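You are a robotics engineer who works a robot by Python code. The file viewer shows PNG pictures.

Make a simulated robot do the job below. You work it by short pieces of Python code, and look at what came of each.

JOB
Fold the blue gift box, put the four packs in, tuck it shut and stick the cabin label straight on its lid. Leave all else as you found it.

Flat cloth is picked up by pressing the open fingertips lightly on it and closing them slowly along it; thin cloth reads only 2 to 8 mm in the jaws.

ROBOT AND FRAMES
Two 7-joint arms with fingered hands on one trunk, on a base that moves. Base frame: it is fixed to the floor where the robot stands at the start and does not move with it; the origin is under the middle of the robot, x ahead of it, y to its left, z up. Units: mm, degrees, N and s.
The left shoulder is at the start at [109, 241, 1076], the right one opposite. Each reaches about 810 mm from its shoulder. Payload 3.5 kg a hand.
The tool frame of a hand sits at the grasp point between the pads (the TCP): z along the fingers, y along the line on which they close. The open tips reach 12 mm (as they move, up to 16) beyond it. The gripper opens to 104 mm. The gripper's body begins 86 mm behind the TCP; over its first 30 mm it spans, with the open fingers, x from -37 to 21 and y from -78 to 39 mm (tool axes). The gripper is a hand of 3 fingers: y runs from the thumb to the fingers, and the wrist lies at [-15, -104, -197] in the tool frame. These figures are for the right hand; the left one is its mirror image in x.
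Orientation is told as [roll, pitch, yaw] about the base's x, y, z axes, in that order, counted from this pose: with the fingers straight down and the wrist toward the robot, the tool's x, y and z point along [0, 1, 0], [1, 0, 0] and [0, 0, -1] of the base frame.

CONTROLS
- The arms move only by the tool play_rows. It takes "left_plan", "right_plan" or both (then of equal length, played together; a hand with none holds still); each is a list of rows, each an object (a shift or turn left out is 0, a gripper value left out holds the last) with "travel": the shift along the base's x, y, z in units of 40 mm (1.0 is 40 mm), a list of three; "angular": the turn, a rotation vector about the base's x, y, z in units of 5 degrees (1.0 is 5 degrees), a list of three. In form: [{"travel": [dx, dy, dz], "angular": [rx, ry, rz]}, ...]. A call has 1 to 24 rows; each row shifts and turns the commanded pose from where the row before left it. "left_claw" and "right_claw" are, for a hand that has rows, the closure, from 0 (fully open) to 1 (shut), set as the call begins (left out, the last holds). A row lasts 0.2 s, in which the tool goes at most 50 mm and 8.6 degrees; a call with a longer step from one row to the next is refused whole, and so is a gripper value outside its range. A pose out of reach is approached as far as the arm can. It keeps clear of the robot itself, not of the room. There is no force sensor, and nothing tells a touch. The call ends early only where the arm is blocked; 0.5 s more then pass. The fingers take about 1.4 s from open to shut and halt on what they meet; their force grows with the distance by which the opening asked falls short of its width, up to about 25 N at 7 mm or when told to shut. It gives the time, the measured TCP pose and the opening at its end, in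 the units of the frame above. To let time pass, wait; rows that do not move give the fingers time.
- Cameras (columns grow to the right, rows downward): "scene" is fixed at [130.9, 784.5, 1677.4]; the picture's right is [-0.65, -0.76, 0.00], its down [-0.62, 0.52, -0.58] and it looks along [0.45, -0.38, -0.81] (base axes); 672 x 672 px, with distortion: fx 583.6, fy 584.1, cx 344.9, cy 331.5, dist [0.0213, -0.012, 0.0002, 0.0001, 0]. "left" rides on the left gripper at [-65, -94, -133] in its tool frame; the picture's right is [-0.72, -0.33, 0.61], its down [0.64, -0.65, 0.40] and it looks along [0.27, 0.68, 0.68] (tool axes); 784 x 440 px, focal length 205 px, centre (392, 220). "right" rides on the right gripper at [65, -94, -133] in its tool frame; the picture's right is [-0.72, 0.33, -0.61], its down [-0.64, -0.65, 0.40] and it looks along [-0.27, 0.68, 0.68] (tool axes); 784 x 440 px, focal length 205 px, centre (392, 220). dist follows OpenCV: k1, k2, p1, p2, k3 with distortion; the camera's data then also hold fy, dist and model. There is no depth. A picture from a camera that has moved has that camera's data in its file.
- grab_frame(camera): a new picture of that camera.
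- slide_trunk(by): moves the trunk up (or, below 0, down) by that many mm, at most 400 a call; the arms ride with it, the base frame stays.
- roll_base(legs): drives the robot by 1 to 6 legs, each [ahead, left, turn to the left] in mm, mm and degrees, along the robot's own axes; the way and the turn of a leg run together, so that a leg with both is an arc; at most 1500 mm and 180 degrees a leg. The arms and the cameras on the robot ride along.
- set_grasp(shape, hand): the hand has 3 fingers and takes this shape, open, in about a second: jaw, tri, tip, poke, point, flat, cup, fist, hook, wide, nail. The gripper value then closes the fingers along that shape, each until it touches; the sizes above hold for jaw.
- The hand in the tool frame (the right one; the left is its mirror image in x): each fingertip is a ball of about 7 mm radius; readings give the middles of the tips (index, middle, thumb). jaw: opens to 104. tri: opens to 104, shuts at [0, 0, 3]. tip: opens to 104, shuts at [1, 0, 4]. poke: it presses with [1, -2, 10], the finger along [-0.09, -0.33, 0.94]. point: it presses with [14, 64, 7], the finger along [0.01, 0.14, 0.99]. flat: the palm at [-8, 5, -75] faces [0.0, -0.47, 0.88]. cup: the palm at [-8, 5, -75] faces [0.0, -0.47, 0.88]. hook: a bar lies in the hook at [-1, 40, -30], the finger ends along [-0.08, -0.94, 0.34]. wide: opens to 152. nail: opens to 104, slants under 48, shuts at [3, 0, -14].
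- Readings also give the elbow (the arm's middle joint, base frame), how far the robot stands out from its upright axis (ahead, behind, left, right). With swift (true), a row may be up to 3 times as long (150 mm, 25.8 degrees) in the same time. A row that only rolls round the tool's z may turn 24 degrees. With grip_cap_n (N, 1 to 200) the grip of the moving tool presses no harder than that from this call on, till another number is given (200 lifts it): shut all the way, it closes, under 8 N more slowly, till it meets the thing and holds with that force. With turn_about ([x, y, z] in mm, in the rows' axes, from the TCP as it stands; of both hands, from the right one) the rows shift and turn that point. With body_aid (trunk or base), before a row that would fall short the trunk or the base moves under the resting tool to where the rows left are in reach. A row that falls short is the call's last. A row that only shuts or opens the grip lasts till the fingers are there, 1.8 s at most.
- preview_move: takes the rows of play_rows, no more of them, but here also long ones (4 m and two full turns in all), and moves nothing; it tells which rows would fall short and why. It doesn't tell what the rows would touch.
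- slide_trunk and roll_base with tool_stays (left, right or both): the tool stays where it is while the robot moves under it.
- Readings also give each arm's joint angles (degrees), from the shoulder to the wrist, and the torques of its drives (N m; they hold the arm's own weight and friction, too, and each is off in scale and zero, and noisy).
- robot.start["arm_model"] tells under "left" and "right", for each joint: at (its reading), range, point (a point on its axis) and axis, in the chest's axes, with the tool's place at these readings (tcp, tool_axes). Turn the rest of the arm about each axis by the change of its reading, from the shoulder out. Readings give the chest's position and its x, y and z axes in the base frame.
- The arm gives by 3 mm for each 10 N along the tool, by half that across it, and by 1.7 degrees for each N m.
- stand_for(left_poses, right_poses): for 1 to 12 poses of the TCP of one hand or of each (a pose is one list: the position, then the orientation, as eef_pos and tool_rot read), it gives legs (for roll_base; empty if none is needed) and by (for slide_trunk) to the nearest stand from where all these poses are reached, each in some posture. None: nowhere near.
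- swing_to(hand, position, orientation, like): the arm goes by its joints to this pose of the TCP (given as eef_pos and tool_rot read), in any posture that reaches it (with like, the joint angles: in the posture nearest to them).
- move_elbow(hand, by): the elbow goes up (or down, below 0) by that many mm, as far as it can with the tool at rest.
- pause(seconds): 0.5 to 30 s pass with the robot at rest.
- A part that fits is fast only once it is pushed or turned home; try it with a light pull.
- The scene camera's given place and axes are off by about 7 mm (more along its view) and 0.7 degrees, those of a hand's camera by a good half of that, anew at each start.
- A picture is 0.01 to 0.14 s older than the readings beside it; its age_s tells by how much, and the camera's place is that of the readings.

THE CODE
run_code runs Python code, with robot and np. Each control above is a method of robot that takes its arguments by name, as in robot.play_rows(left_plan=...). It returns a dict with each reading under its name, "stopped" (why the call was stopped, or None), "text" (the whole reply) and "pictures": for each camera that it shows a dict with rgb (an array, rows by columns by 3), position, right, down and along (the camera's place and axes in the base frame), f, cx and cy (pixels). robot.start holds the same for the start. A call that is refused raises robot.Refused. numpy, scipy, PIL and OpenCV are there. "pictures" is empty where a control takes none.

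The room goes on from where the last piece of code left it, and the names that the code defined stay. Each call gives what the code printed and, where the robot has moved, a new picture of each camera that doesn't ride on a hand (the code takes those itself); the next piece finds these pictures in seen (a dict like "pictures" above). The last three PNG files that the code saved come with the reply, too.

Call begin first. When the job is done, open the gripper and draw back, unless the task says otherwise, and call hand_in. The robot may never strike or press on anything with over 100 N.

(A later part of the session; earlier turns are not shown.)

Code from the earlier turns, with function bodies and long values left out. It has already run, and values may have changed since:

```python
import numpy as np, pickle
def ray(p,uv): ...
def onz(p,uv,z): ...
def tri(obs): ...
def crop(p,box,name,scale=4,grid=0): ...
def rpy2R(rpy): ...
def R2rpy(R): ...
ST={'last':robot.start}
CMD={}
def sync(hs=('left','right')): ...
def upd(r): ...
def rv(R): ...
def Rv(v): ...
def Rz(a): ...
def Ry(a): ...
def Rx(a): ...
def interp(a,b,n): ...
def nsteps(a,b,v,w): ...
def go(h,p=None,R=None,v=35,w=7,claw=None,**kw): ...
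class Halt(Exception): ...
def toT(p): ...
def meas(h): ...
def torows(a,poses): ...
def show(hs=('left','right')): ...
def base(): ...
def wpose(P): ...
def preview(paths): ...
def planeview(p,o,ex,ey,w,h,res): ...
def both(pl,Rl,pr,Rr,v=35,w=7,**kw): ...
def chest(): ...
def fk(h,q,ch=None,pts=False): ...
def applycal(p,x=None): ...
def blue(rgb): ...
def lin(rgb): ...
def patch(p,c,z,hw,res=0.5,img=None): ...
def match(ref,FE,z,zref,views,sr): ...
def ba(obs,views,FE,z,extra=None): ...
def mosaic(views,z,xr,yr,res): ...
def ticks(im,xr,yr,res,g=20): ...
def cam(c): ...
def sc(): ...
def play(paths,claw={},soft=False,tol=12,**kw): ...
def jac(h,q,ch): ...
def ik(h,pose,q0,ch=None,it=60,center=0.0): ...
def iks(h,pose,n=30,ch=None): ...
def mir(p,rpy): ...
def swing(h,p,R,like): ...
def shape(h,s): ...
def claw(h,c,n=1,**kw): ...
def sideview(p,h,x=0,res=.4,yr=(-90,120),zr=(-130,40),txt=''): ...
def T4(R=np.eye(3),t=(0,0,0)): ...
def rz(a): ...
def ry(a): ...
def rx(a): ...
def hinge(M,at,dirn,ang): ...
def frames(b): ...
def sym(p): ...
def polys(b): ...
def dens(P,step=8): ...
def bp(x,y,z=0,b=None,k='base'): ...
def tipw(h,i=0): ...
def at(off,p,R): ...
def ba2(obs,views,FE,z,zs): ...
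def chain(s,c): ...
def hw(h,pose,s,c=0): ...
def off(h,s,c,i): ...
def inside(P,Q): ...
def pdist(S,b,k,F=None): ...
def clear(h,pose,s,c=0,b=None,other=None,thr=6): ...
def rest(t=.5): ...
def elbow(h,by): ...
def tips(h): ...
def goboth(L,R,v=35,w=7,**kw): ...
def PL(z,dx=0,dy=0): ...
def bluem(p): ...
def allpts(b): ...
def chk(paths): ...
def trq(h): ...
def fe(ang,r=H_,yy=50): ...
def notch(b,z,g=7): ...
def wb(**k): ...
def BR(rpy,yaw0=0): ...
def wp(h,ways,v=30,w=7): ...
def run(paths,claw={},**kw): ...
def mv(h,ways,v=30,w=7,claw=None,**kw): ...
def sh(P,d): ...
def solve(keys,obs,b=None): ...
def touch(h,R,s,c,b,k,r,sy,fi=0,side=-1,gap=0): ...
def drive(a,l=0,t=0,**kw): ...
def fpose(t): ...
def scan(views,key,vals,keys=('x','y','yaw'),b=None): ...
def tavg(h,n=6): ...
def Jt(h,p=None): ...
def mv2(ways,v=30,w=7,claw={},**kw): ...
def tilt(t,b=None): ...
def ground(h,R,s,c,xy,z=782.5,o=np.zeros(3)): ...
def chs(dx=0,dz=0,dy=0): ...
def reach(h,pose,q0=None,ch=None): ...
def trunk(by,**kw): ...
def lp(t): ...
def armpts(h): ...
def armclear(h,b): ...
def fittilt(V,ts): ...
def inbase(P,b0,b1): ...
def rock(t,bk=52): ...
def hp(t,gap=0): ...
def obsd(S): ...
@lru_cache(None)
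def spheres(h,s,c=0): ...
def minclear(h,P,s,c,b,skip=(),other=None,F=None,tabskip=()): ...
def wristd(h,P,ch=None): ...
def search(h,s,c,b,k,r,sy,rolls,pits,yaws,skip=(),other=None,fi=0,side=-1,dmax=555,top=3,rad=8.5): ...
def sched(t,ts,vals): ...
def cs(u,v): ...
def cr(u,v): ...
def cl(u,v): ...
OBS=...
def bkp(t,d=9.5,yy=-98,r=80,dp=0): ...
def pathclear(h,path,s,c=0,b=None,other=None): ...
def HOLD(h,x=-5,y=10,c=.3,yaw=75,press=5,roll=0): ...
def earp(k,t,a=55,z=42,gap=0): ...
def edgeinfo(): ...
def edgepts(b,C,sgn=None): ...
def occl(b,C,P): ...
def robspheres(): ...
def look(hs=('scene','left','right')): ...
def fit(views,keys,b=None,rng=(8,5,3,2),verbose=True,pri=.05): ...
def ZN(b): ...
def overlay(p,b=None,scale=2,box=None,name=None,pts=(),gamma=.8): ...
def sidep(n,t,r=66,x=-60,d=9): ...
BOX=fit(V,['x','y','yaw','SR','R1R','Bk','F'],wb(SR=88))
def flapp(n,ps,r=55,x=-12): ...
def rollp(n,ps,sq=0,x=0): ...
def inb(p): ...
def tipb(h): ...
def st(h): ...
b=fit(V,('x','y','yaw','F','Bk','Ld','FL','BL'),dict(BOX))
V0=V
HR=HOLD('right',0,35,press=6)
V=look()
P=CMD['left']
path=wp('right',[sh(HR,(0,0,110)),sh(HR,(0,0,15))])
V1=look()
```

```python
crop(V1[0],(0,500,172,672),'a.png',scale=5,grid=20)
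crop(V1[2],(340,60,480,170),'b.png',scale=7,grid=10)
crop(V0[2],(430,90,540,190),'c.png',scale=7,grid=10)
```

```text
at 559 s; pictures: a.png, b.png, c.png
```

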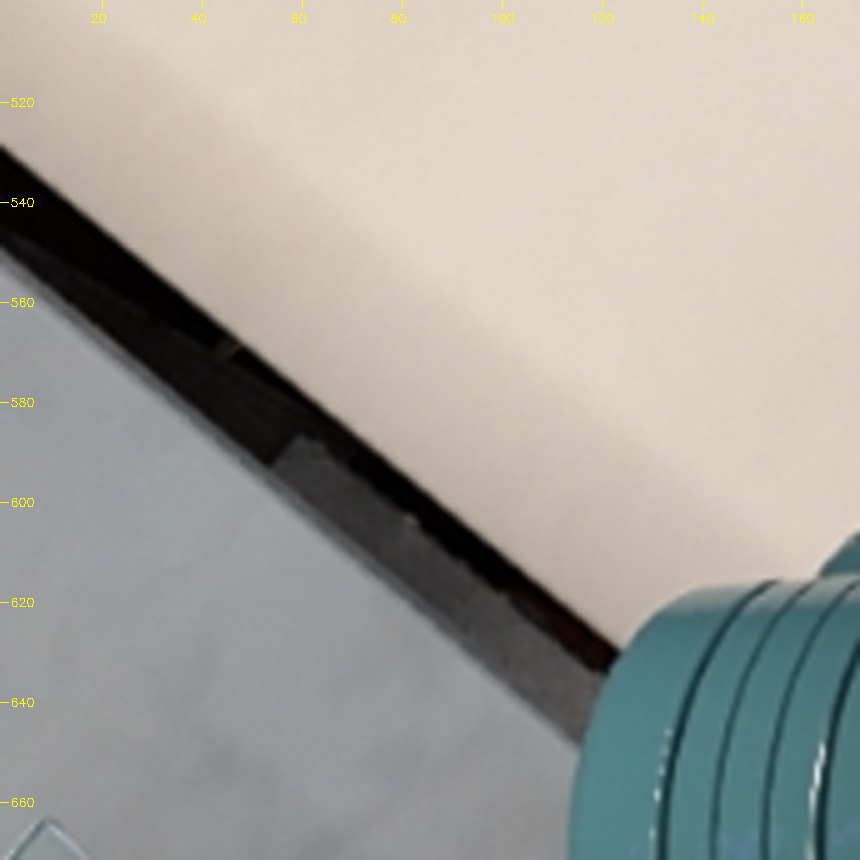

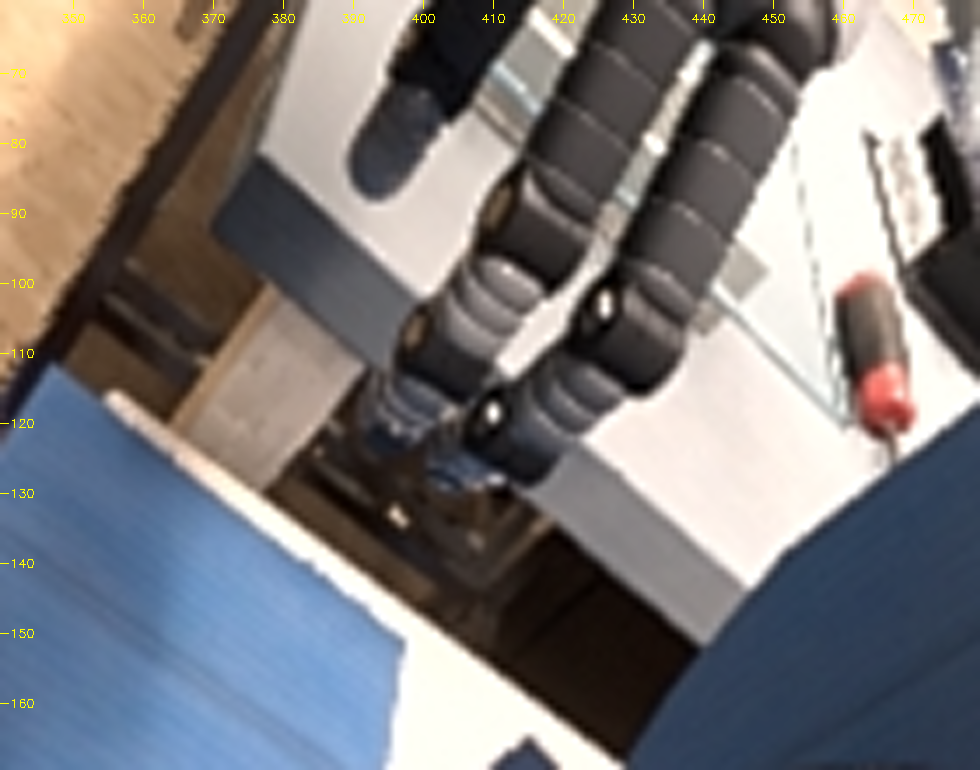

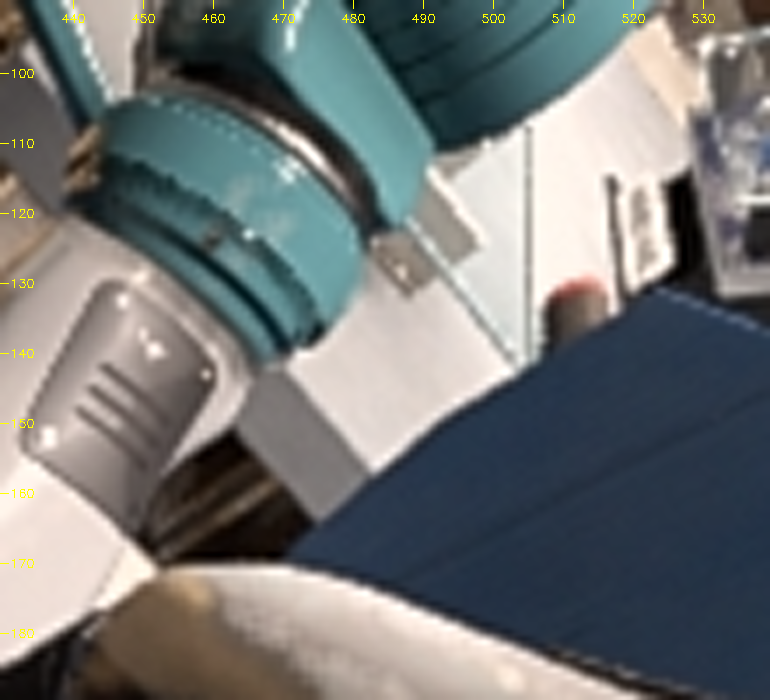

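```python
def ony(p,uv,y):
    v=ray(p,uv); return p['position']+v*(y-p['position'][1])/v[1]
n=np.cross(ray(V1[0],(2,552)),ray(V1[0],(114,648)))
for uv in ((377,81.5),(399,101),(422,123),(447,143),(370,93),(440,152)):
    v=ray(V1[2],uv); t=n@(V1[0]['position']-V1[2]['position'])/(n@v); print(uv,V1[2]['position']+t*v)
print(tri([(V1[0],(9,663.5)),(V1[2],(461,121))]))
```

```text
(377, 81.5) [509.5 762.  856.8]
(399, 101) [568.  760.5 857.1]
(422, 123) [640.3 758.9 854.7]
(447, 143) [723.6 756.5 859.1]
(370, 93) [510.7 764.4 827.8]
(440, 152) [732.5 758.8 828.7]
(array([741.5, 830.7, 895.5]), [1.3, 1.3])
at 559 s; pictures: none, as the robot has not moved
```

```python
OBS['nb']=((900,1258,830),(392,500,28),0)
OBS['glass']=((650,1025,875),(110,200,25),0)
def armq(h,q):
    t,R,P,A=fk(h,q,pts=True)
    return np.array([np.r_[P[3]*(1-u)+P[5]*u,58-12*u] for u in np.linspace(0,1,10)]+[np.r_[P[1]*(1-u)+P[3]*u,55] for u in np.linspace(0,1,8)])
def nbclear(h,P,s,c,q0=None):
    S,N=hw(h,P,s,c); d=obsd(S); i=d.argmin()
    q,e,m,_=ik(h,P,ST['last'][h+'_joint angles'] if q0 is None else q0,None,center=1)
    return N[i],round(d[i]),'arm',round(obsd(armq(h,q)).min()),'q',q.round().astype(int),round(e),round(m)
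print(sorted(set(hw('left',CMD['left'],'jaw',.3)[1])))
for k in ('BL','FL'):
    for t in (-15,45,117): print(k,t,nbclear('left',earp(k,t),'point',0))
for t in (-12,20,50,91): print('side',t,nbclear('left',sidep('L',t),'point',0))
for t in (0,45,102): print('flap',t,nbclear('left',flapp('L',t),'point',0))
for t in (62,100,168): P,c=rollp('L',t); print('roll',t,nbclear('left',P,'jaw',c), nbclear('left',sh(P,(0,38,38)),'jaw',c))
```

```text
['cam', 'index0', 'index1', 'index2', 'indextip', 'middle0', 'middle1', 'middle2', 'middletip', 'palm', 'thumb0', 'thumb1', 'thumb2', 'thumbtip', 'wrist']
BL -15 ('wrist', -18, 'arm', -14, 'q', array([  64,   19,  -30,   17,   93, -100, -118]), 0, 15)
BL 45 ('wrist', -18, 'arm', -14, 'q', array([ 37,  38, -30,  68, 108, -85, -95]), 0, 30)
BL 117 ('cam', 9, 'arm', 8, 'q', array([ 22,  38, -25,  92, 100, -68, -78]), 0, 47)
FL -15 ('wrist', 47, 'arm', 70, 'q', array([-24,  41,   9, 116, 101, -65, -83]), 0, 28)
FL 45 ('wrist', -4, 'arm', 0, 'q', array([  0,  46,  -8, 103, 105, -69, -83]), 0, 41)
FL 117 ('cam', 8, 'arm', 14, 'q', array([ 23,  42, -30,  95, 105, -73, -83]), 0, 42)
side -12 ('palm', 72, 'arm', 137, 'q', array([   3,    7,   28,   44,  114, -102, -135]), 0, 13)
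side 20 ('palm', 54, 'arm', 121, 'q', array([  -4,    6,   26,   62,  119,  -96, -125]), 0, 19)
side 50 ('palm', 60, 'arm', 99, 'q', array([ -15,    6,   23,   87,  117,  -82, -113]), 0, 29)
side 91 ('wrist', 72, 'arm', 101, 'q', array([ -25,    9,   16,  110,  108,  -64, -100]), 0, 32)
flap 0 ('wrist', -25, 'arm', -21, 'q', array([  9,  30,   0,  95, 116, -82, -85]), 0, 33)
flap 45 ('wrist', 39, 'arm', 37, 'q', array([ 11,  37, -11, 107, 107, -70, -73]), 0, 37)
flap 102 ('wrist', 75, 'arm', 63, 'q', array([ 21,  46, -31, 111,  98, -57, -63]), 0, 33)
roll 62 ('wrist', 30, 'arm', 28, 'q', array([ 17,  29, -15,  96, 112, -78, -81]), 0, 37) ('wrist', 36, 'arm', 28, 'q', array([ 17,  34, -10, 100, 117, -81, -77]), 0, 34)
roll 100 ('cam', 83, 'arm', 64, 'q', array([ 28,  41, -35, 105, 100, -64, -67]), 0, 39) ('cam', 95, 'arm', 75, 'q', array([ 28,  46, -28, 109, 106, -69, -65]), 0, 35)
roll 168 ('cam', 138, 'arm', 100, 'q', array([ 55,  44, -68, 111,  77, -64, -37]), 0, 33) ('cam', 143, 'arm', 124, 'q', array([ 58,  52, -66, 115,  85, -66, -39]), 0, 29)
at 559 s; pictures: none, as the robot has not moved
```

```python
G=(bp(0,-115,52),BR([0,0,90]))
ways=[sh(G,(0,0,70)),G]
print(pathclear('right',wp('right',ways),'jaw',.6))
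mv('right',ways[:1],claw=.6); mv('right',ways[1:],v=20)
claw('right',1,grip_cap_n=10); rest(.5)
st('right'); print(tipb('right'))
b2=dict(BOX,x=547,y=311,yaw=0)
G2=(bp(0,-115,52,b2),rpy2R([0,0,90]))
mv('right',[G2],v=14)
rest(.5)
claw('right',.6,grip_cap_n=200)
mv('right',[sh(G2,(0,0,75))],v=25)
V=look()
b=fit(V,('x','y','yaw','F','Bk','Ld','FL','BL'),b2)
overlay(V[0],b,scale=2.5,box=(140,230,480,672),name='a.png')
overlay(V[1],b,scale=1.5,name='b.png')
```

```text
(15.1, 'SR:thumbtip', 4)
2.6 [array([  -4.8, -108.5,   47.7]), array([  12. , -106.9,   47.8]), array([   0.9, -127. ,   49. ])] [1.1 1.1 0.2]
[array([  -4.8, -108.5,   47.7]), array([  12. , -106.9,   47.8]), array([   0.9, -127. ,   49. ])]
x=529.8(0.2) y=306.0(0.1) yaw=7.5(0.0) F=86.3(0.2) Bk=87.0(0.2) Ld=0.4(0.3) FL=30.0(2.8) BL=0.4(0.4) n [431, 415, 309] med 0.68
at 570 s; pictures: scene, a.png, b.png
```

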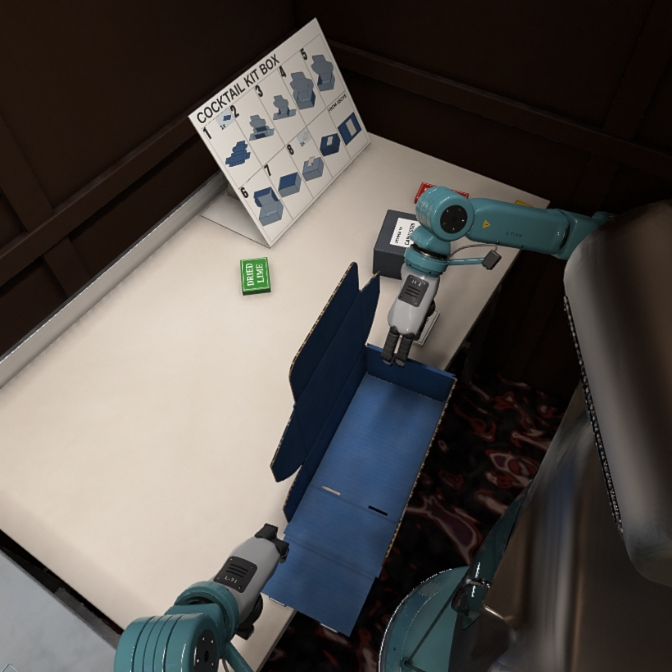

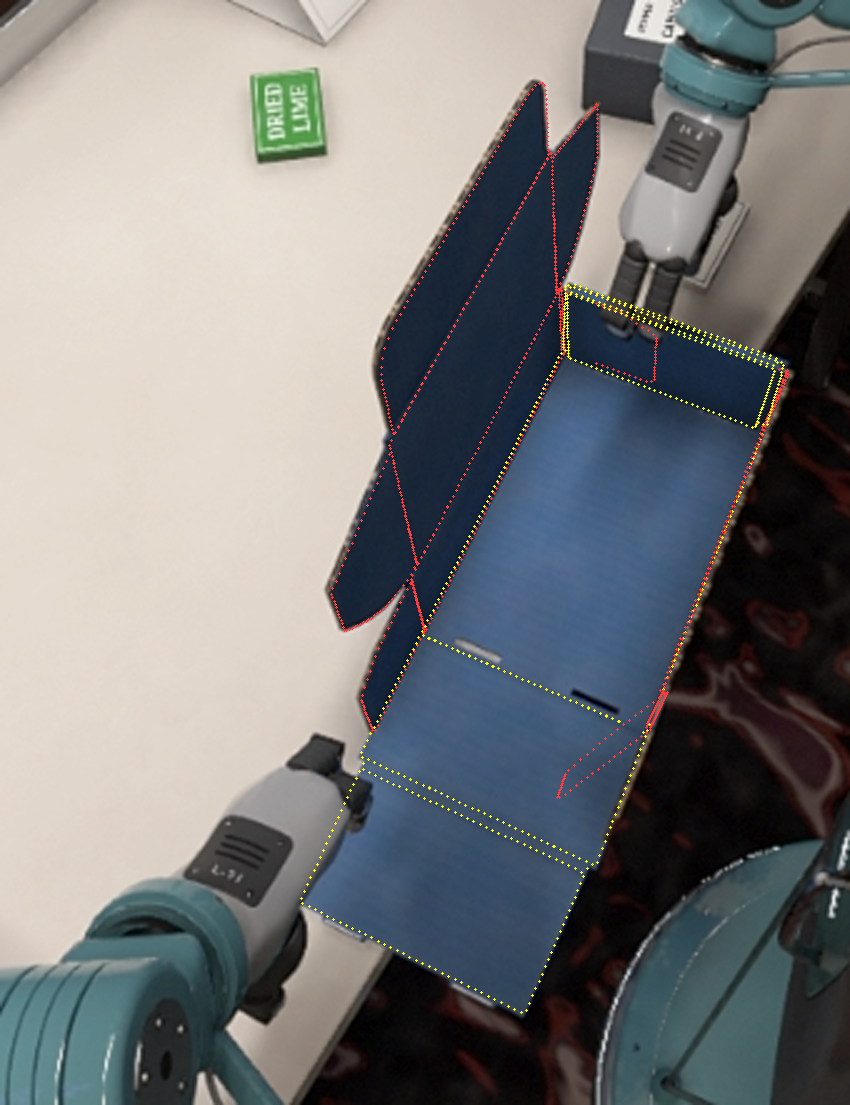

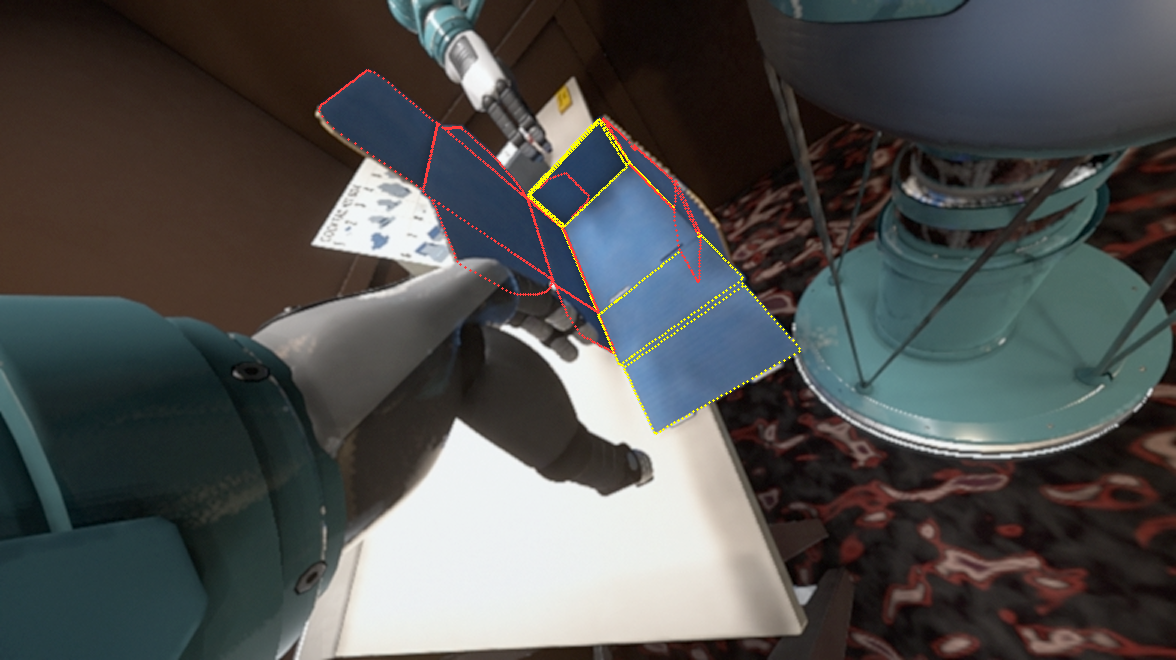

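```python
BOX.update(b); BOX.update(FL=0,BL=0)
drive(0,-115,0,tool_stays='both')
show(); print(base())
HR=HOLD('right',10,35,press=4)
ways=[sh(HR,(0,0,125)),sh(HR,(0,0,15))]
print(pathclear('right',wp('right',ways),'jaw',.3,other=hw('left',CMD['left'],'jaw',.3)))
mv('right',ways,claw=.3); mv('right',[HR],v=8)
shape('left','point')
for pit in (-40,-50):
  for ya in (-30,-50,-70):
    P=touch('left',BR([0,pit,ya]),'point',0,BOX,'F',12,-100)
    print(pit,ya,np.round(P[0]),clear('left',P,'point',0),nbclear('left',P,'point',0),round(wristd('left',P)))
```

```text
base (array([168.8, 310.5]), 0.29999999999999716) 
left pos [527.6 612.9 920.8] rpy [  0.   -0.1 -77.2] err [0. 0. 0.] [0. 0. 0.] open 73.8 q [ 54  86 -59 121 111 -55 -54] elb [ 278.  852. 1167.]
right pos [548.2 199.  907. ] rpy [ 0.2 -0.3 89.8] err [0. 0. 0.] [0. 0. 0.] open 42.2 q [  42   38  -37  121 -103   86  148] elb [ 396. -102.  993.]
(array([168.8, 310.5]), 0.29999999999999716)
(13.1, 'base:middletip', 6)
-40 -30 [391. 426. 752.] F:indextip/-0.0 ('indextip', 306, 'arm', 237, 'q', array([ 116,  147, -147,  144,  -93,  -13,   76]), 439, 0) 354
-40 -50 [404. 438. 752.] F:indextip/-0.0 ('wrist', 249, 'arm', 238, 'q', array([ -7,  59, -66, 117,  69,  35, -50]), 0, 27) 354
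-40 -70 [421. 444. 752.] F:indextip/-0.0 FL:middle1/-9.7 SL:middle1/-3.8 ('wrist', 160, 'arm', 163, 'q', array([ -30,   17,    3,  111,  101,  -57, -102]), 0, 33) 375
-50 -30 [398. 423. 744.] F:indextip/-0.0 ('indextip', 306, 'arm', 303, 'q', array([-16,  42, -65, 105,  64,  57, -54]), 0, 39) 399
-50 -50 [410. 432. 744.] F:indextip/-0.0 ('wrist', 250, 'arm', 237, 'q', array([ -5,  53, -68, 105,  51,  46, -33]), 0, 39) 399
-50 -70 [424. 438. 744.] F:indextip/-0.0 FL:middle1/-9.3 SL:middle1/-8.6 ('wrist', 159, 'arm', 163, 'q', array([ -26,    9,    7,  100,  109,  -69, -113]), 0, 32) 418
at 577 s; pictures: scene
```

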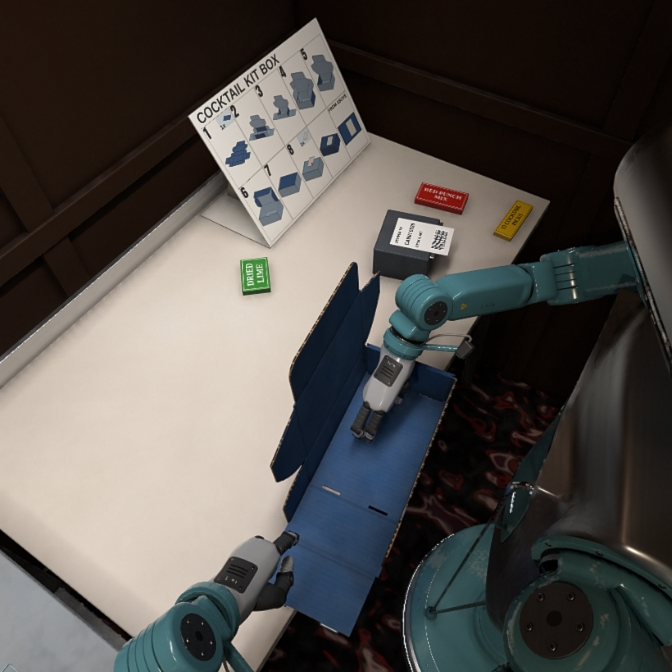

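```python
for pit in (-15,-25):
  for ya in (-55,-62,-70):
    P=touch('left',BR([0,pit,ya]),'point',0,BOX,'F',15,-105)
    print(pit,ya,np.round(P[0]),clear('left',P,'point',0,thr=12),nbclear('left',P,'point',0),round(wristd('left',P)))
```

```text
-15 -55 [399. 454. 780.] base:indextip/9.0 F:indextip/-0.0 FL:middle0/-0.1 ('wrist', 234, 'arm', 226, 'q', array([  0,  68, -63, 139, -24, -32,  55]), 0, 5) 256
-15 -62 [406. 457. 780.] base:indextip/9.0 F:indextip/-0.0 FL:middle0/-7.0 ('wrist', 210, 'arm', 207, 'q', array([  2,  70, -60, 138, -10, -24,  41]), 0, 6) 265
-15 -70 [414. 460. 780.] base:indextip/9.0 F:indextip/-0.0 FL:middle1/-9.2 ('wrist', 183, 'arm', 184, 'q', array([  7,  70, -59, 135,  18, -18,  15]), 0, 9) 278
-25 -55 [401. 451. 769.] base:indextip/9.0 F:indextip/-0.0 FL:middle1/2.9 ('wrist', 226, 'arm', 229, 'q', array([-23,  61, -41, 131, -49, -14,  69]), 0, 13) 292
-25 -62 [408. 454. 769.] base:indextip/9.0 F:indextip/-0.0 FL:middle1/-3.6 ('wrist', 197, 'arm', 201, 'q', array([-24,  60, -33, 129,  14,  -6,   7]), 0, 15) 300
-25 -70 [416. 457. 769.] base:indextip/9.0 F:indextip/-0.0 FL:palm/-12.0 SL:middle2/10.6 ('wrist', 166, 'arm', 168, 'q', array([ 12,  71, -70, 127,  97,   6, -68]), 0, 17) 313
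at 577 s; pictures: none, as the robot has not moved
```

```python
piv=meas('right')[0].copy()
def rotb(b,a,piv):
    p=piv[:2]+Rz(a)[:2,:2]@(np.array([b['x'],b['y']])-piv[:2]); return dict(b,x=p[0],y=p[1],yaw=b['yaw']+a)
o=off('left','point',0,0)
def pe(b,d=8.5): return at(o,bp(-77.5-d,185,-9,b),Rz(b['yaw'])@rpy2R([0,-10,-88]))
P0=pe(BOX,25); P1=pe(BOX); b2=rotb(BOX,-7.5,piv); P2=pe(b2)
print(b2['x'],b2['y'])
for P,bb in ((P0,BOX),(P1,BOX),(P2,b2)): print(np.round(P[0]),clear('left',P,'point',0,bb,thr=12),nbclear('left',P,'point',0),round(wristd('left',P)))
ways=[sh(P0,(10,30,140)),sh(P0,(0,0,60)),P0]
print(pathclear('left',wp('left',ways),'point',0), chk({'left':wp('left',ways+[P1,P2])}))
```

```text
534.3017239261819 307.6945905971446
[407. 540. 762.] R2L:middle1/4.4 ('wrist', 107, 'arm', 111, 'q', array([  4,  78, -49, 124, 101, -24, -74]), 0, 20) 324
[423. 543. 762.] FL:index2/0.8 SL:index2/-0.5 R1L:index2/7.0 R2L:middle2/2.5 ('wrist', 95, 'arm', 99, 'q', array([  5,  76, -46, 122, 101, -28, -73]), 0, 22) 333
[460. 556. 762.] FL:index2/0.8 SL:index2/-0.5 R1L:index2/7.0 R2L:middle2/2.5 ('wrist', 59, 'arm', 63, 'q', array([  5,  67, -33, 113, 103, -48, -80]), 0, 31) 370
(4.4, 'R2L:middle1', 8) ok
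at 577 s; pictures: scene
```

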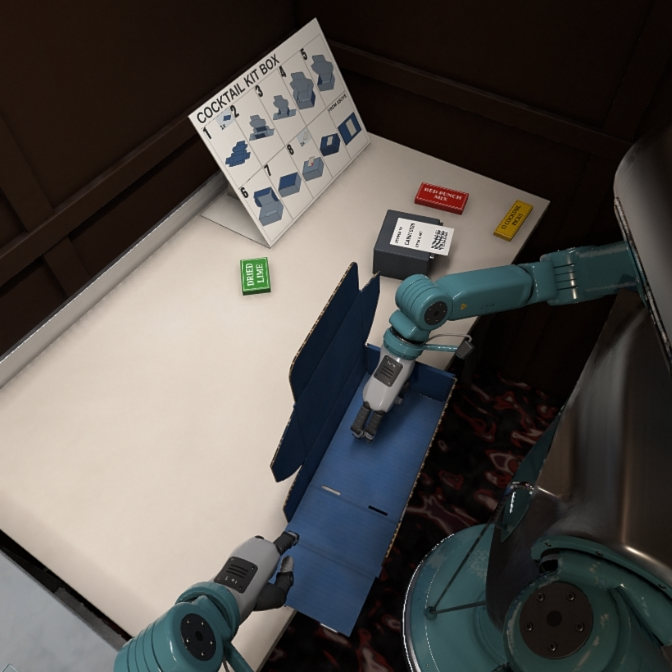

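```python
def pe(b,d=8.5): return at(o,bp(-72.5-d,222,-7,b),Rz(b['yaw'])@rpy2R([0,-5,-88]))
P0=pe(BOX,25); P1=pe(BOX); b2=rotb(BOX,-7.5,piv); P2=pe(b2)
for P,bb in ((P0,BOX),(P1,BOX),(P2,b2)): print(np.round(P[0]),clear('left',P,'point',0,bb,thr=12),nbclear('left',P,'point',0),round(wristd('left',P)))
ways=[sh(P0,(10,20,140)),sh(P0,(0,0,60)),P0]
pc=pathclear('left',wp('left',ways),'point',0); print(pc)
if pc[0]>3:
    mv('left',ways)
    mv('left',[P1,P2],v=7)
    rest(.5)
    V=look()
    b=fit(V,('x','y','yaw','F','Bk','Ld'),b2)
    overlay(V[0],b,scale=2.5,box=(140,230,480,672),name='a.png')
    show()
```

```text
[407. 578. 769.] R2L:middle1/9.0 ('wrist', 106, 'arm', 110, 'q', array([ 10,  85, -54, 125, 103, -24, -73]), 0, 19) 321
[423. 581. 769.] R1L:indextip/9.2 R2L:index2/-0.4 ('wrist', 94, 'arm', 98, 'q', array([ 10,  83, -51, 122, 103, -28, -73]), 0, 22) 330
[465. 594. 769.] R1L:indextip/9.2 R2L:index2/-0.4 ('wrist', 62, 'arm', 66, 'q', array([  9,  74, -37, 112, 105, -47, -80]), 0, 32) 371
(9.0, 'R2L:middle1', 8)
x=538.2(0.2) y=304.8(0.1) yaw=1.6(0.0) F=85.1(0.1) Bk=87.1(0.2) Ld=0.2(0.2) n [336, 363, 212] med 0.62
left pos [464.6 595.2 769.7] rpy [  0.   -5.2 -87.9] err [-0.1  1.4  0.5] [-0.2 -0.   0.1] open 0.2 q [ 39  79 -73 112 115 -38 -85] elb [ 285.  844. 1119.]
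right pos [545.  273.2 794.2] rpy [-0.2 -0.3 82.5] err [0.7 0.6 3.7] [ 0.3 -0.2 -0. ] open 72.0 q [  33   28  -49  111 -125   71  152] elb [373. -50. 944.]
at 583 s; pictures: scene, a.png
```

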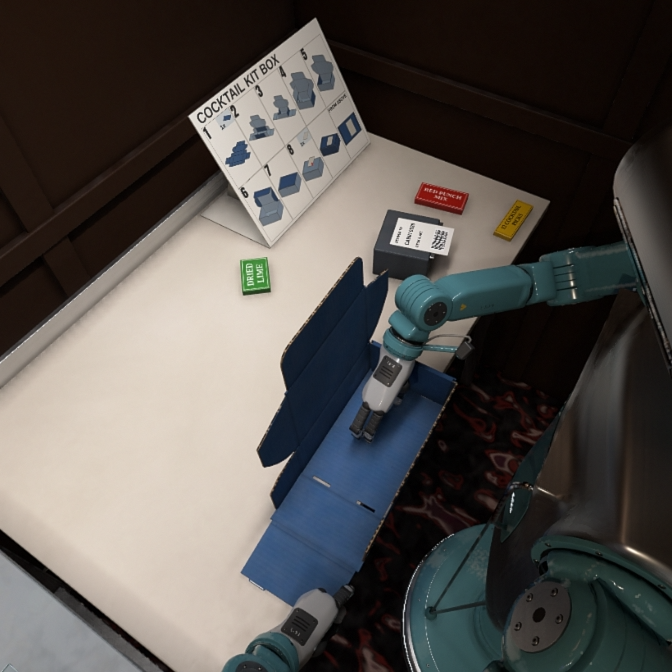

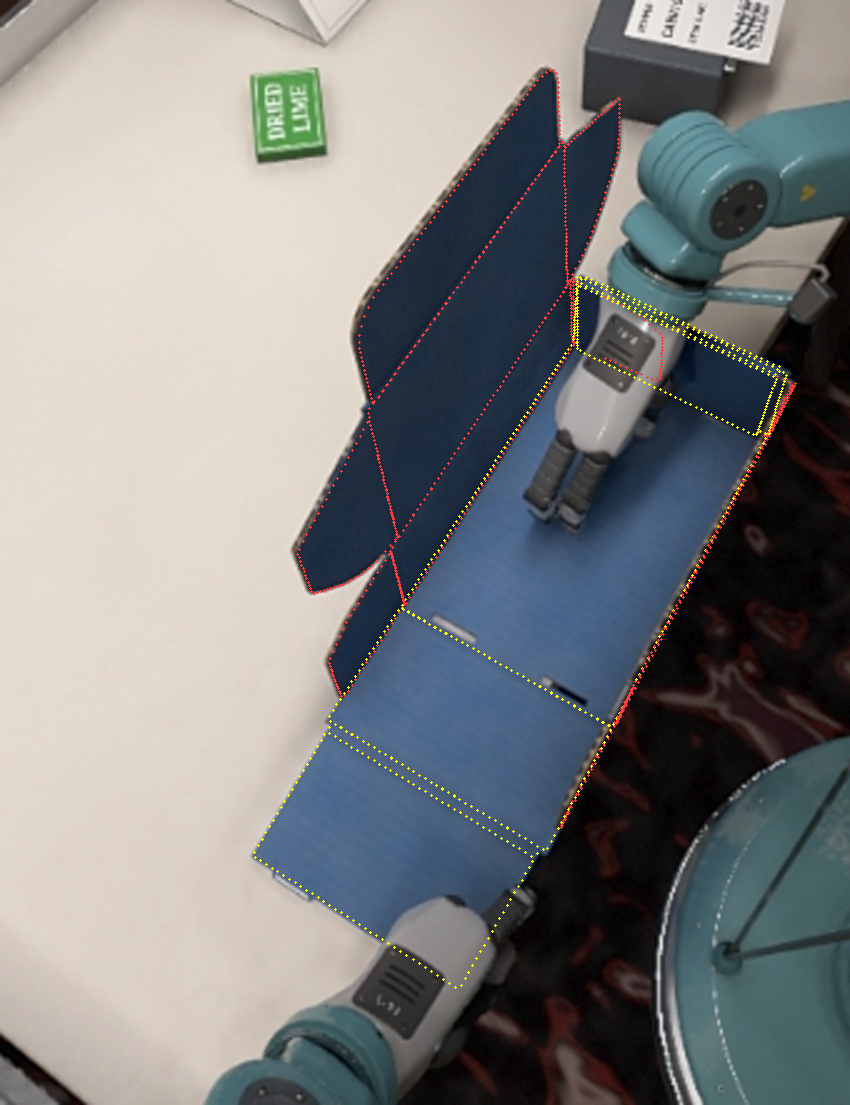

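```python
BOX.update(b)
mv('right',[sh(CMD['right'],(0,0,-2))],v=5)
P=CMD['left']
E0=earp('BL',-15)
ways=[sh(P,(-12,0,0)),sh(P,(-12,10,90)),sh(E0,(-70,50,75)),sh(E0,(5,50,40)),sh(E0,(5,0,5)),E0]
oth=hw('right',meas('right'),'jaw',.3)
path=wp('left',ways); print(pathclear('left',path[2:],'point',0,other=oth))
q=None
for P in ways: print(nbclear('left',P,'point',0),round(wristd('left',P)))
arc=[earp('BL',t) for t in np.linspace(-15,117,23)]
print(min(nbclear('left',P,'point',0)[1] for P in arc),chk({'left':path}))
```

```text
(16.4, 'BL:indextip', 14)
('wrist', 66, 'arm', 70, 'q', array([  8,  76, -39, 114, 106, -44, -81]), 0, 30) 363
('wrist', 126, 'arm', 147, 'q', array([ 33,  92, -57, 125, 119, -44, -79]), 0, 19) 318
('cam', 73, 'arm', 77, 'q', array([ 36,  50, -28,  81, 117, -89, -89]), 0, 26) 478
('cam', 39, 'arm', 54, 'q', array([  54,   36,  -36,   47,  109,  -97, -102]), 0, 18) 555
('wrist', 45, 'arm', 49, 'q', array([  51,   30,  -34,   47,  105,  -91, -102]), 0, 24) 554
('wrist', 41, 'arm', 45, 'q', array([  49,   30,  -34,   49,  105,  -91, -102]), 0, 24) 552
39 ok
at 583 s; pictures: scene
```

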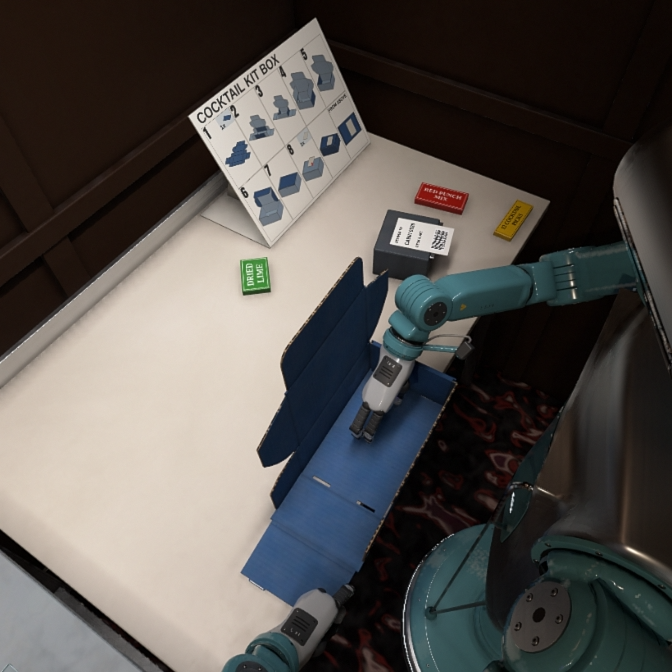

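```python
mv('left',ways)
mv('left',[earp('BL',t) for t in np.linspace(-9,60,12)],v=12)
V=look()
b=fit(V,('x','y','yaw','Bk','Ld','BL'),wb(BL=55))
overlay(V[0],b,scale=2.5,box=(140,230,480,672),name='a.png')
overlay(V[2],b,scale=1.5,name='b.png')
st('left')
```

```text
x=537.8(0.1) y=303.0(0.1) yaw=1.7(0.0) Bk=88.2(0.2) Ld=-1.3(0.2) BL=56.5(0.6) n [341, 357, 195] med 0.63
0.0 [array([ 34.1, 151.9,  42.3]), array([ 58.5, 239.1,  65.4]), array([ 29.5, 191.6,  52.9])] [-1.9  0.4 -3. ]
at 591 s; pictures: scene, a.png, b.png
```

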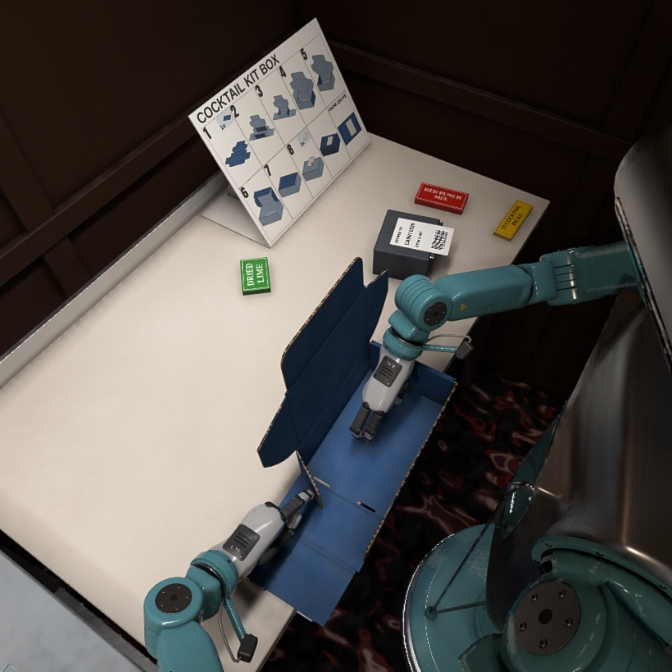

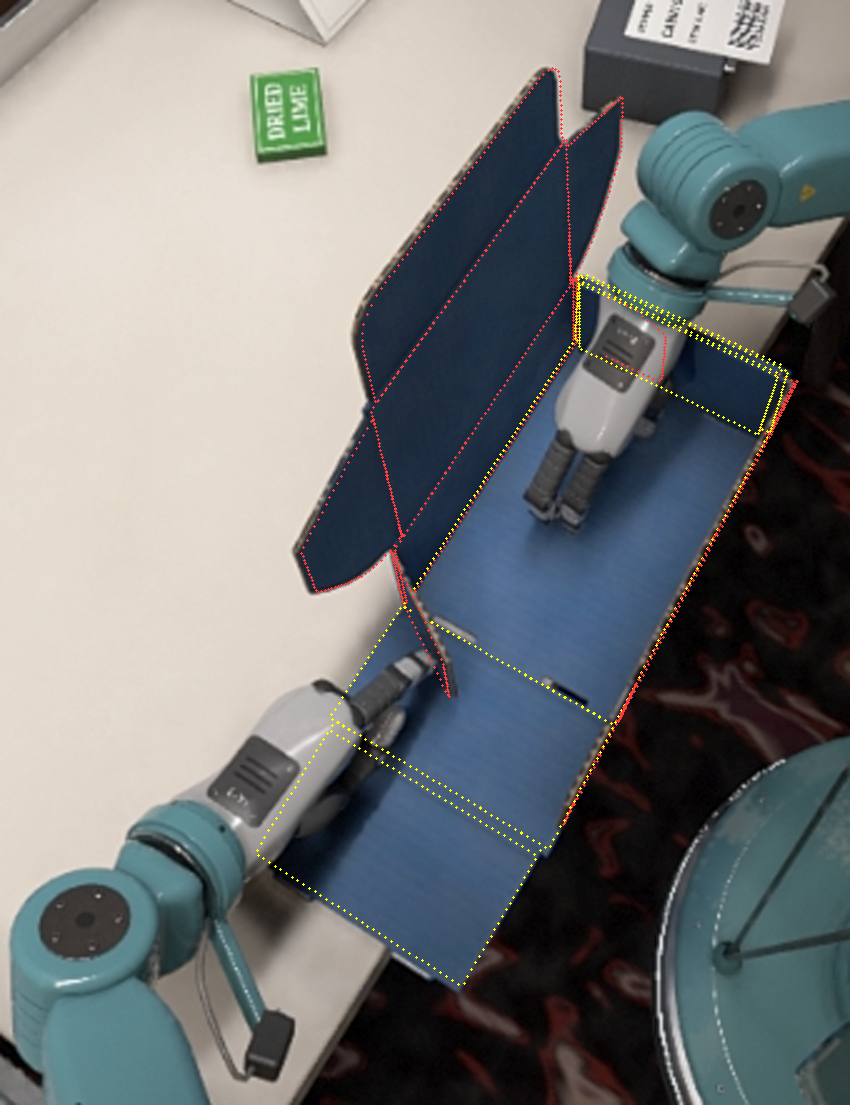

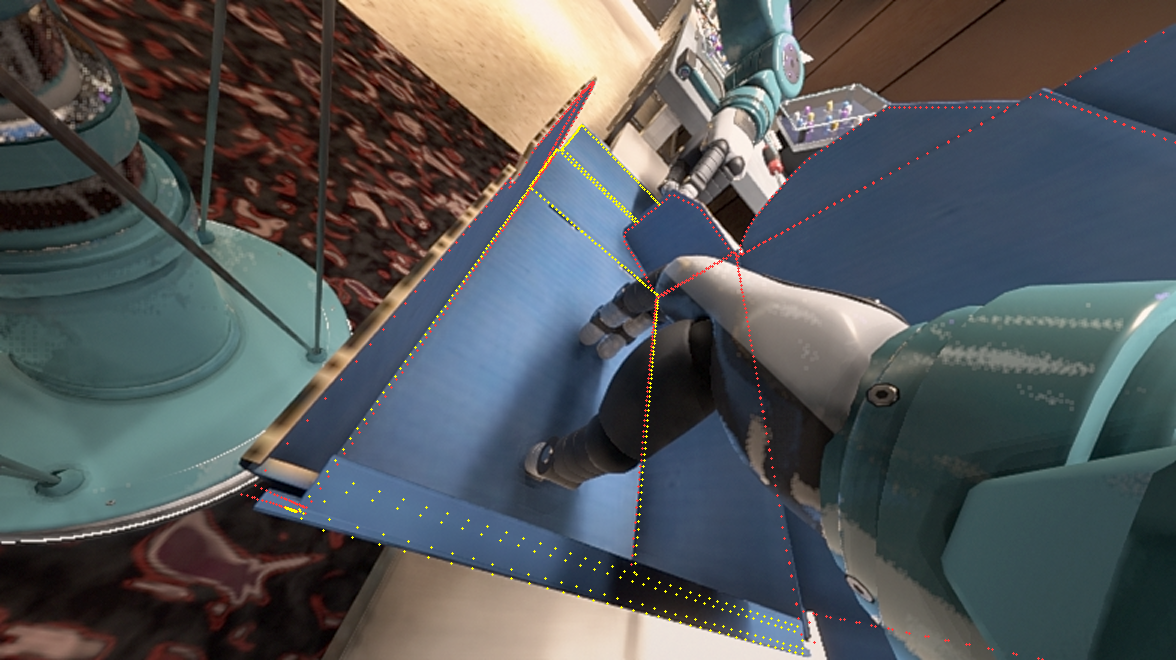

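```python
mv('left',[earp('BL',t) for t in np.linspace(66,119,10)],v=12)
rest(4)
V=look(); b1=fit(V,('x','y','yaw','Bk','Ld','BL'),wb(BL=115))
P=earp('BL',75)
mv('left',[earp('BL',100),P,sh(P,(0,40,30))],v=20)
rest(1)
V=look()
b=fit(V,('x','y','yaw','Bk','Ld','BL','F'),wb(BL=89))
overlay(V[0],b,scale=2.5,box=(140,230,480,672),name='a.png')
overlay(V[1],b,scale=1.5,name='b.png')
```

```text
x=538.4(0.1) y=303.3(0.1) yaw=1.6(0.0) Bk=87.4(0.2) Ld=0.0(0.2) BL=115.6(0.3) n [307, 292, 186] med 0.58
x=538.0(0.2) y=303.4(0.1) yaw=1.7(0.0) Bk=87.1(0.2) Ld=0.2(0.3) BL=85.0(0.7) F=86.4(0.2) n [352, 398, 184] med 0.61
at 600 s; pictures: scene, a.png, b.png
```

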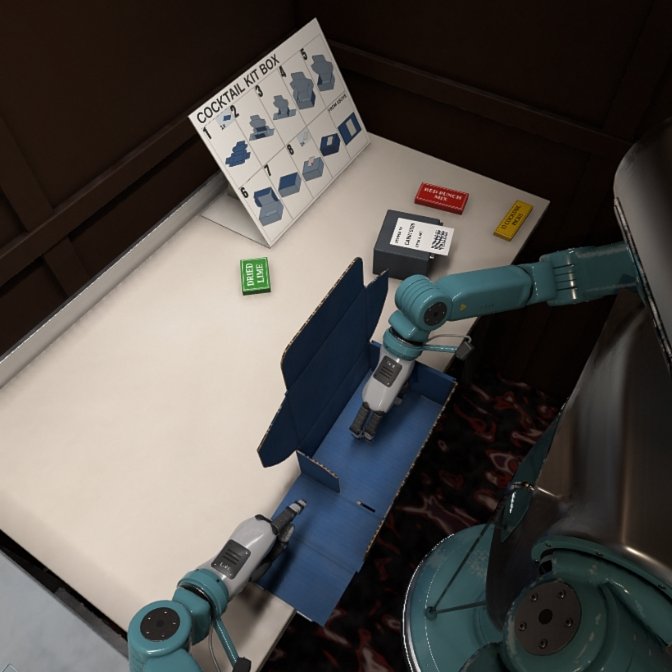

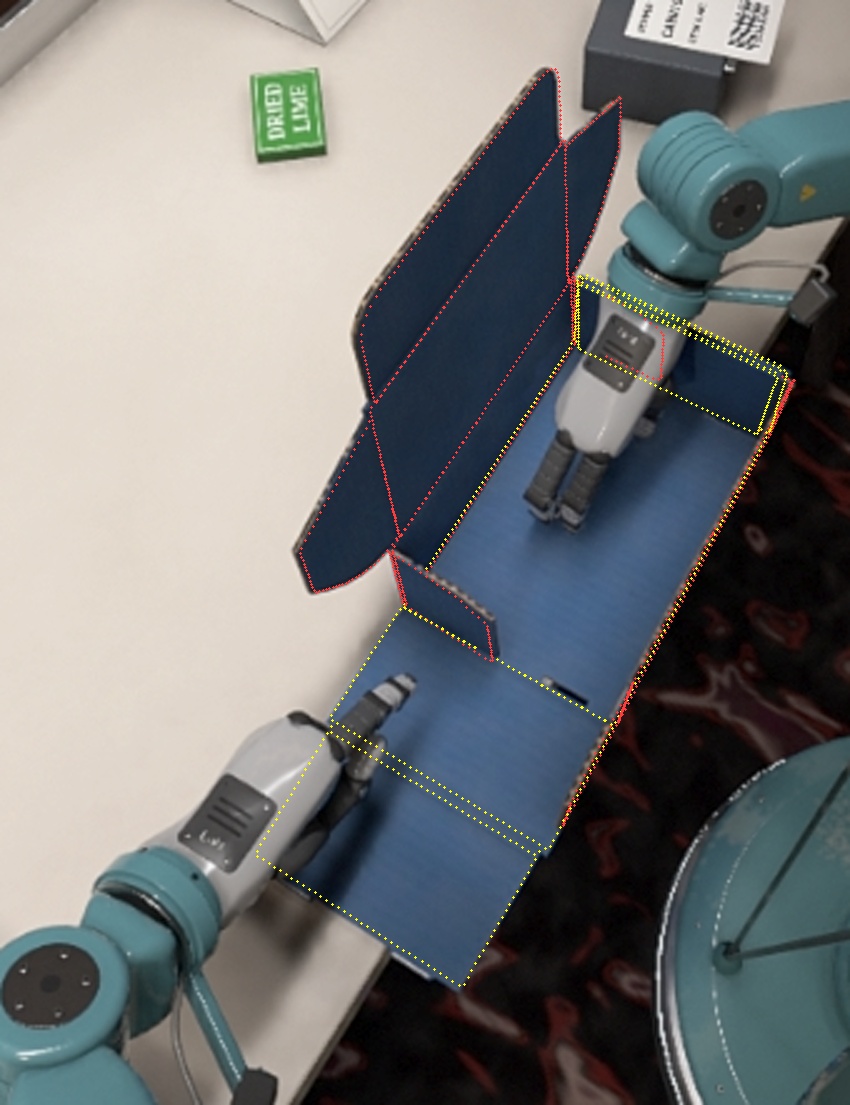

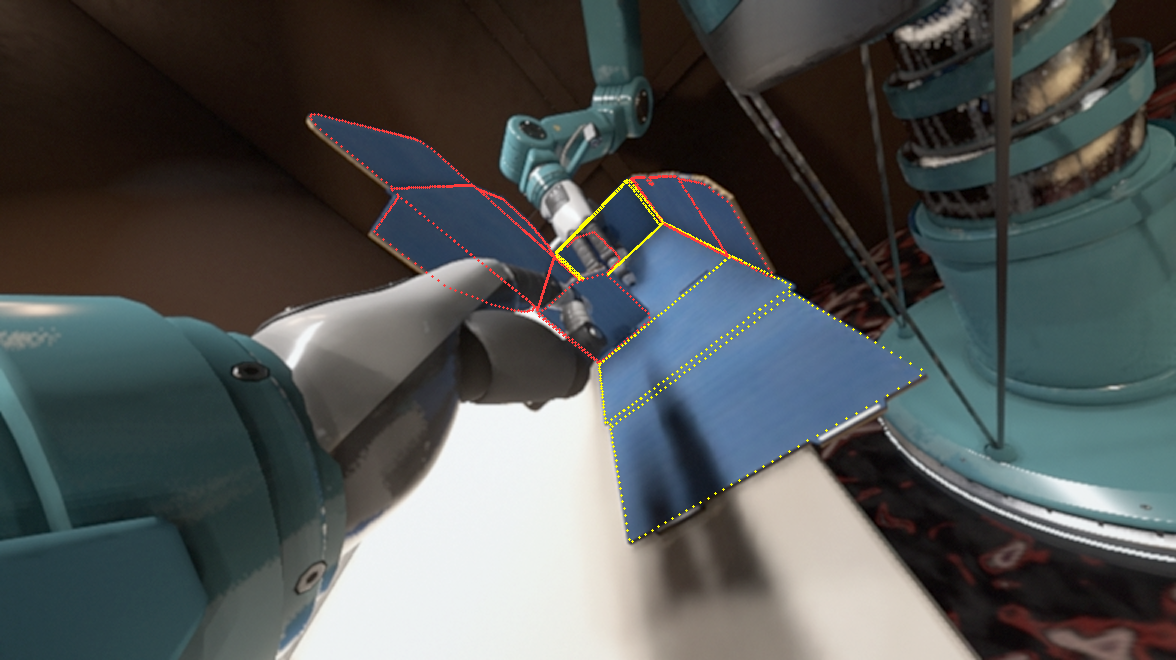

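```python
BOX.update(b); BOX['F']=85.5
E0=earp('FL',-15)
ways=[sh(CMD['left'],(-30,20,10)),sh(E0,(15,55,30)),sh(E0,(-8,45,10)),sh(E0,(-5,0,0)),E0]
path=wp('left',ways); pc=pathclear('left',path,'point',0,other=oth); print(pc, min(nbclear('left',P,'point',0)[1] for P in path))
for t in (0,60,90,120): print(clear('left',earp('FL',t),'point',0,wb(FL=t),other=oth))
if pc[0]>5:
    mv('left',ways)
    mv('left',[earp('FL',t) for t in np.linspace(-9,60,12)],v=12)
    V=look()
    b=fit(V,('x','y','yaw','F','FL'),wb(FL=55))
    overlay(V[0],b,scale=2.5,box=(140,230,480,672),name='a.png')
    overlay(V[2],b,scale=1.5,name='b.png')
```

```text
(16.9, 'FL:indextip', 10) 61
FL:indextip/0.0
FL:indextip/0.5
FL:indextip/-0.0
FL:indextip/0.5
x=538.4(0.1) y=303.6(0.1) yaw=1.7(0.0) F=84.8(0.1) FL=57.8(0.4) n [418, 413, 163] med 0.62
at 606 s; pictures: scene, a.png, b.png
```

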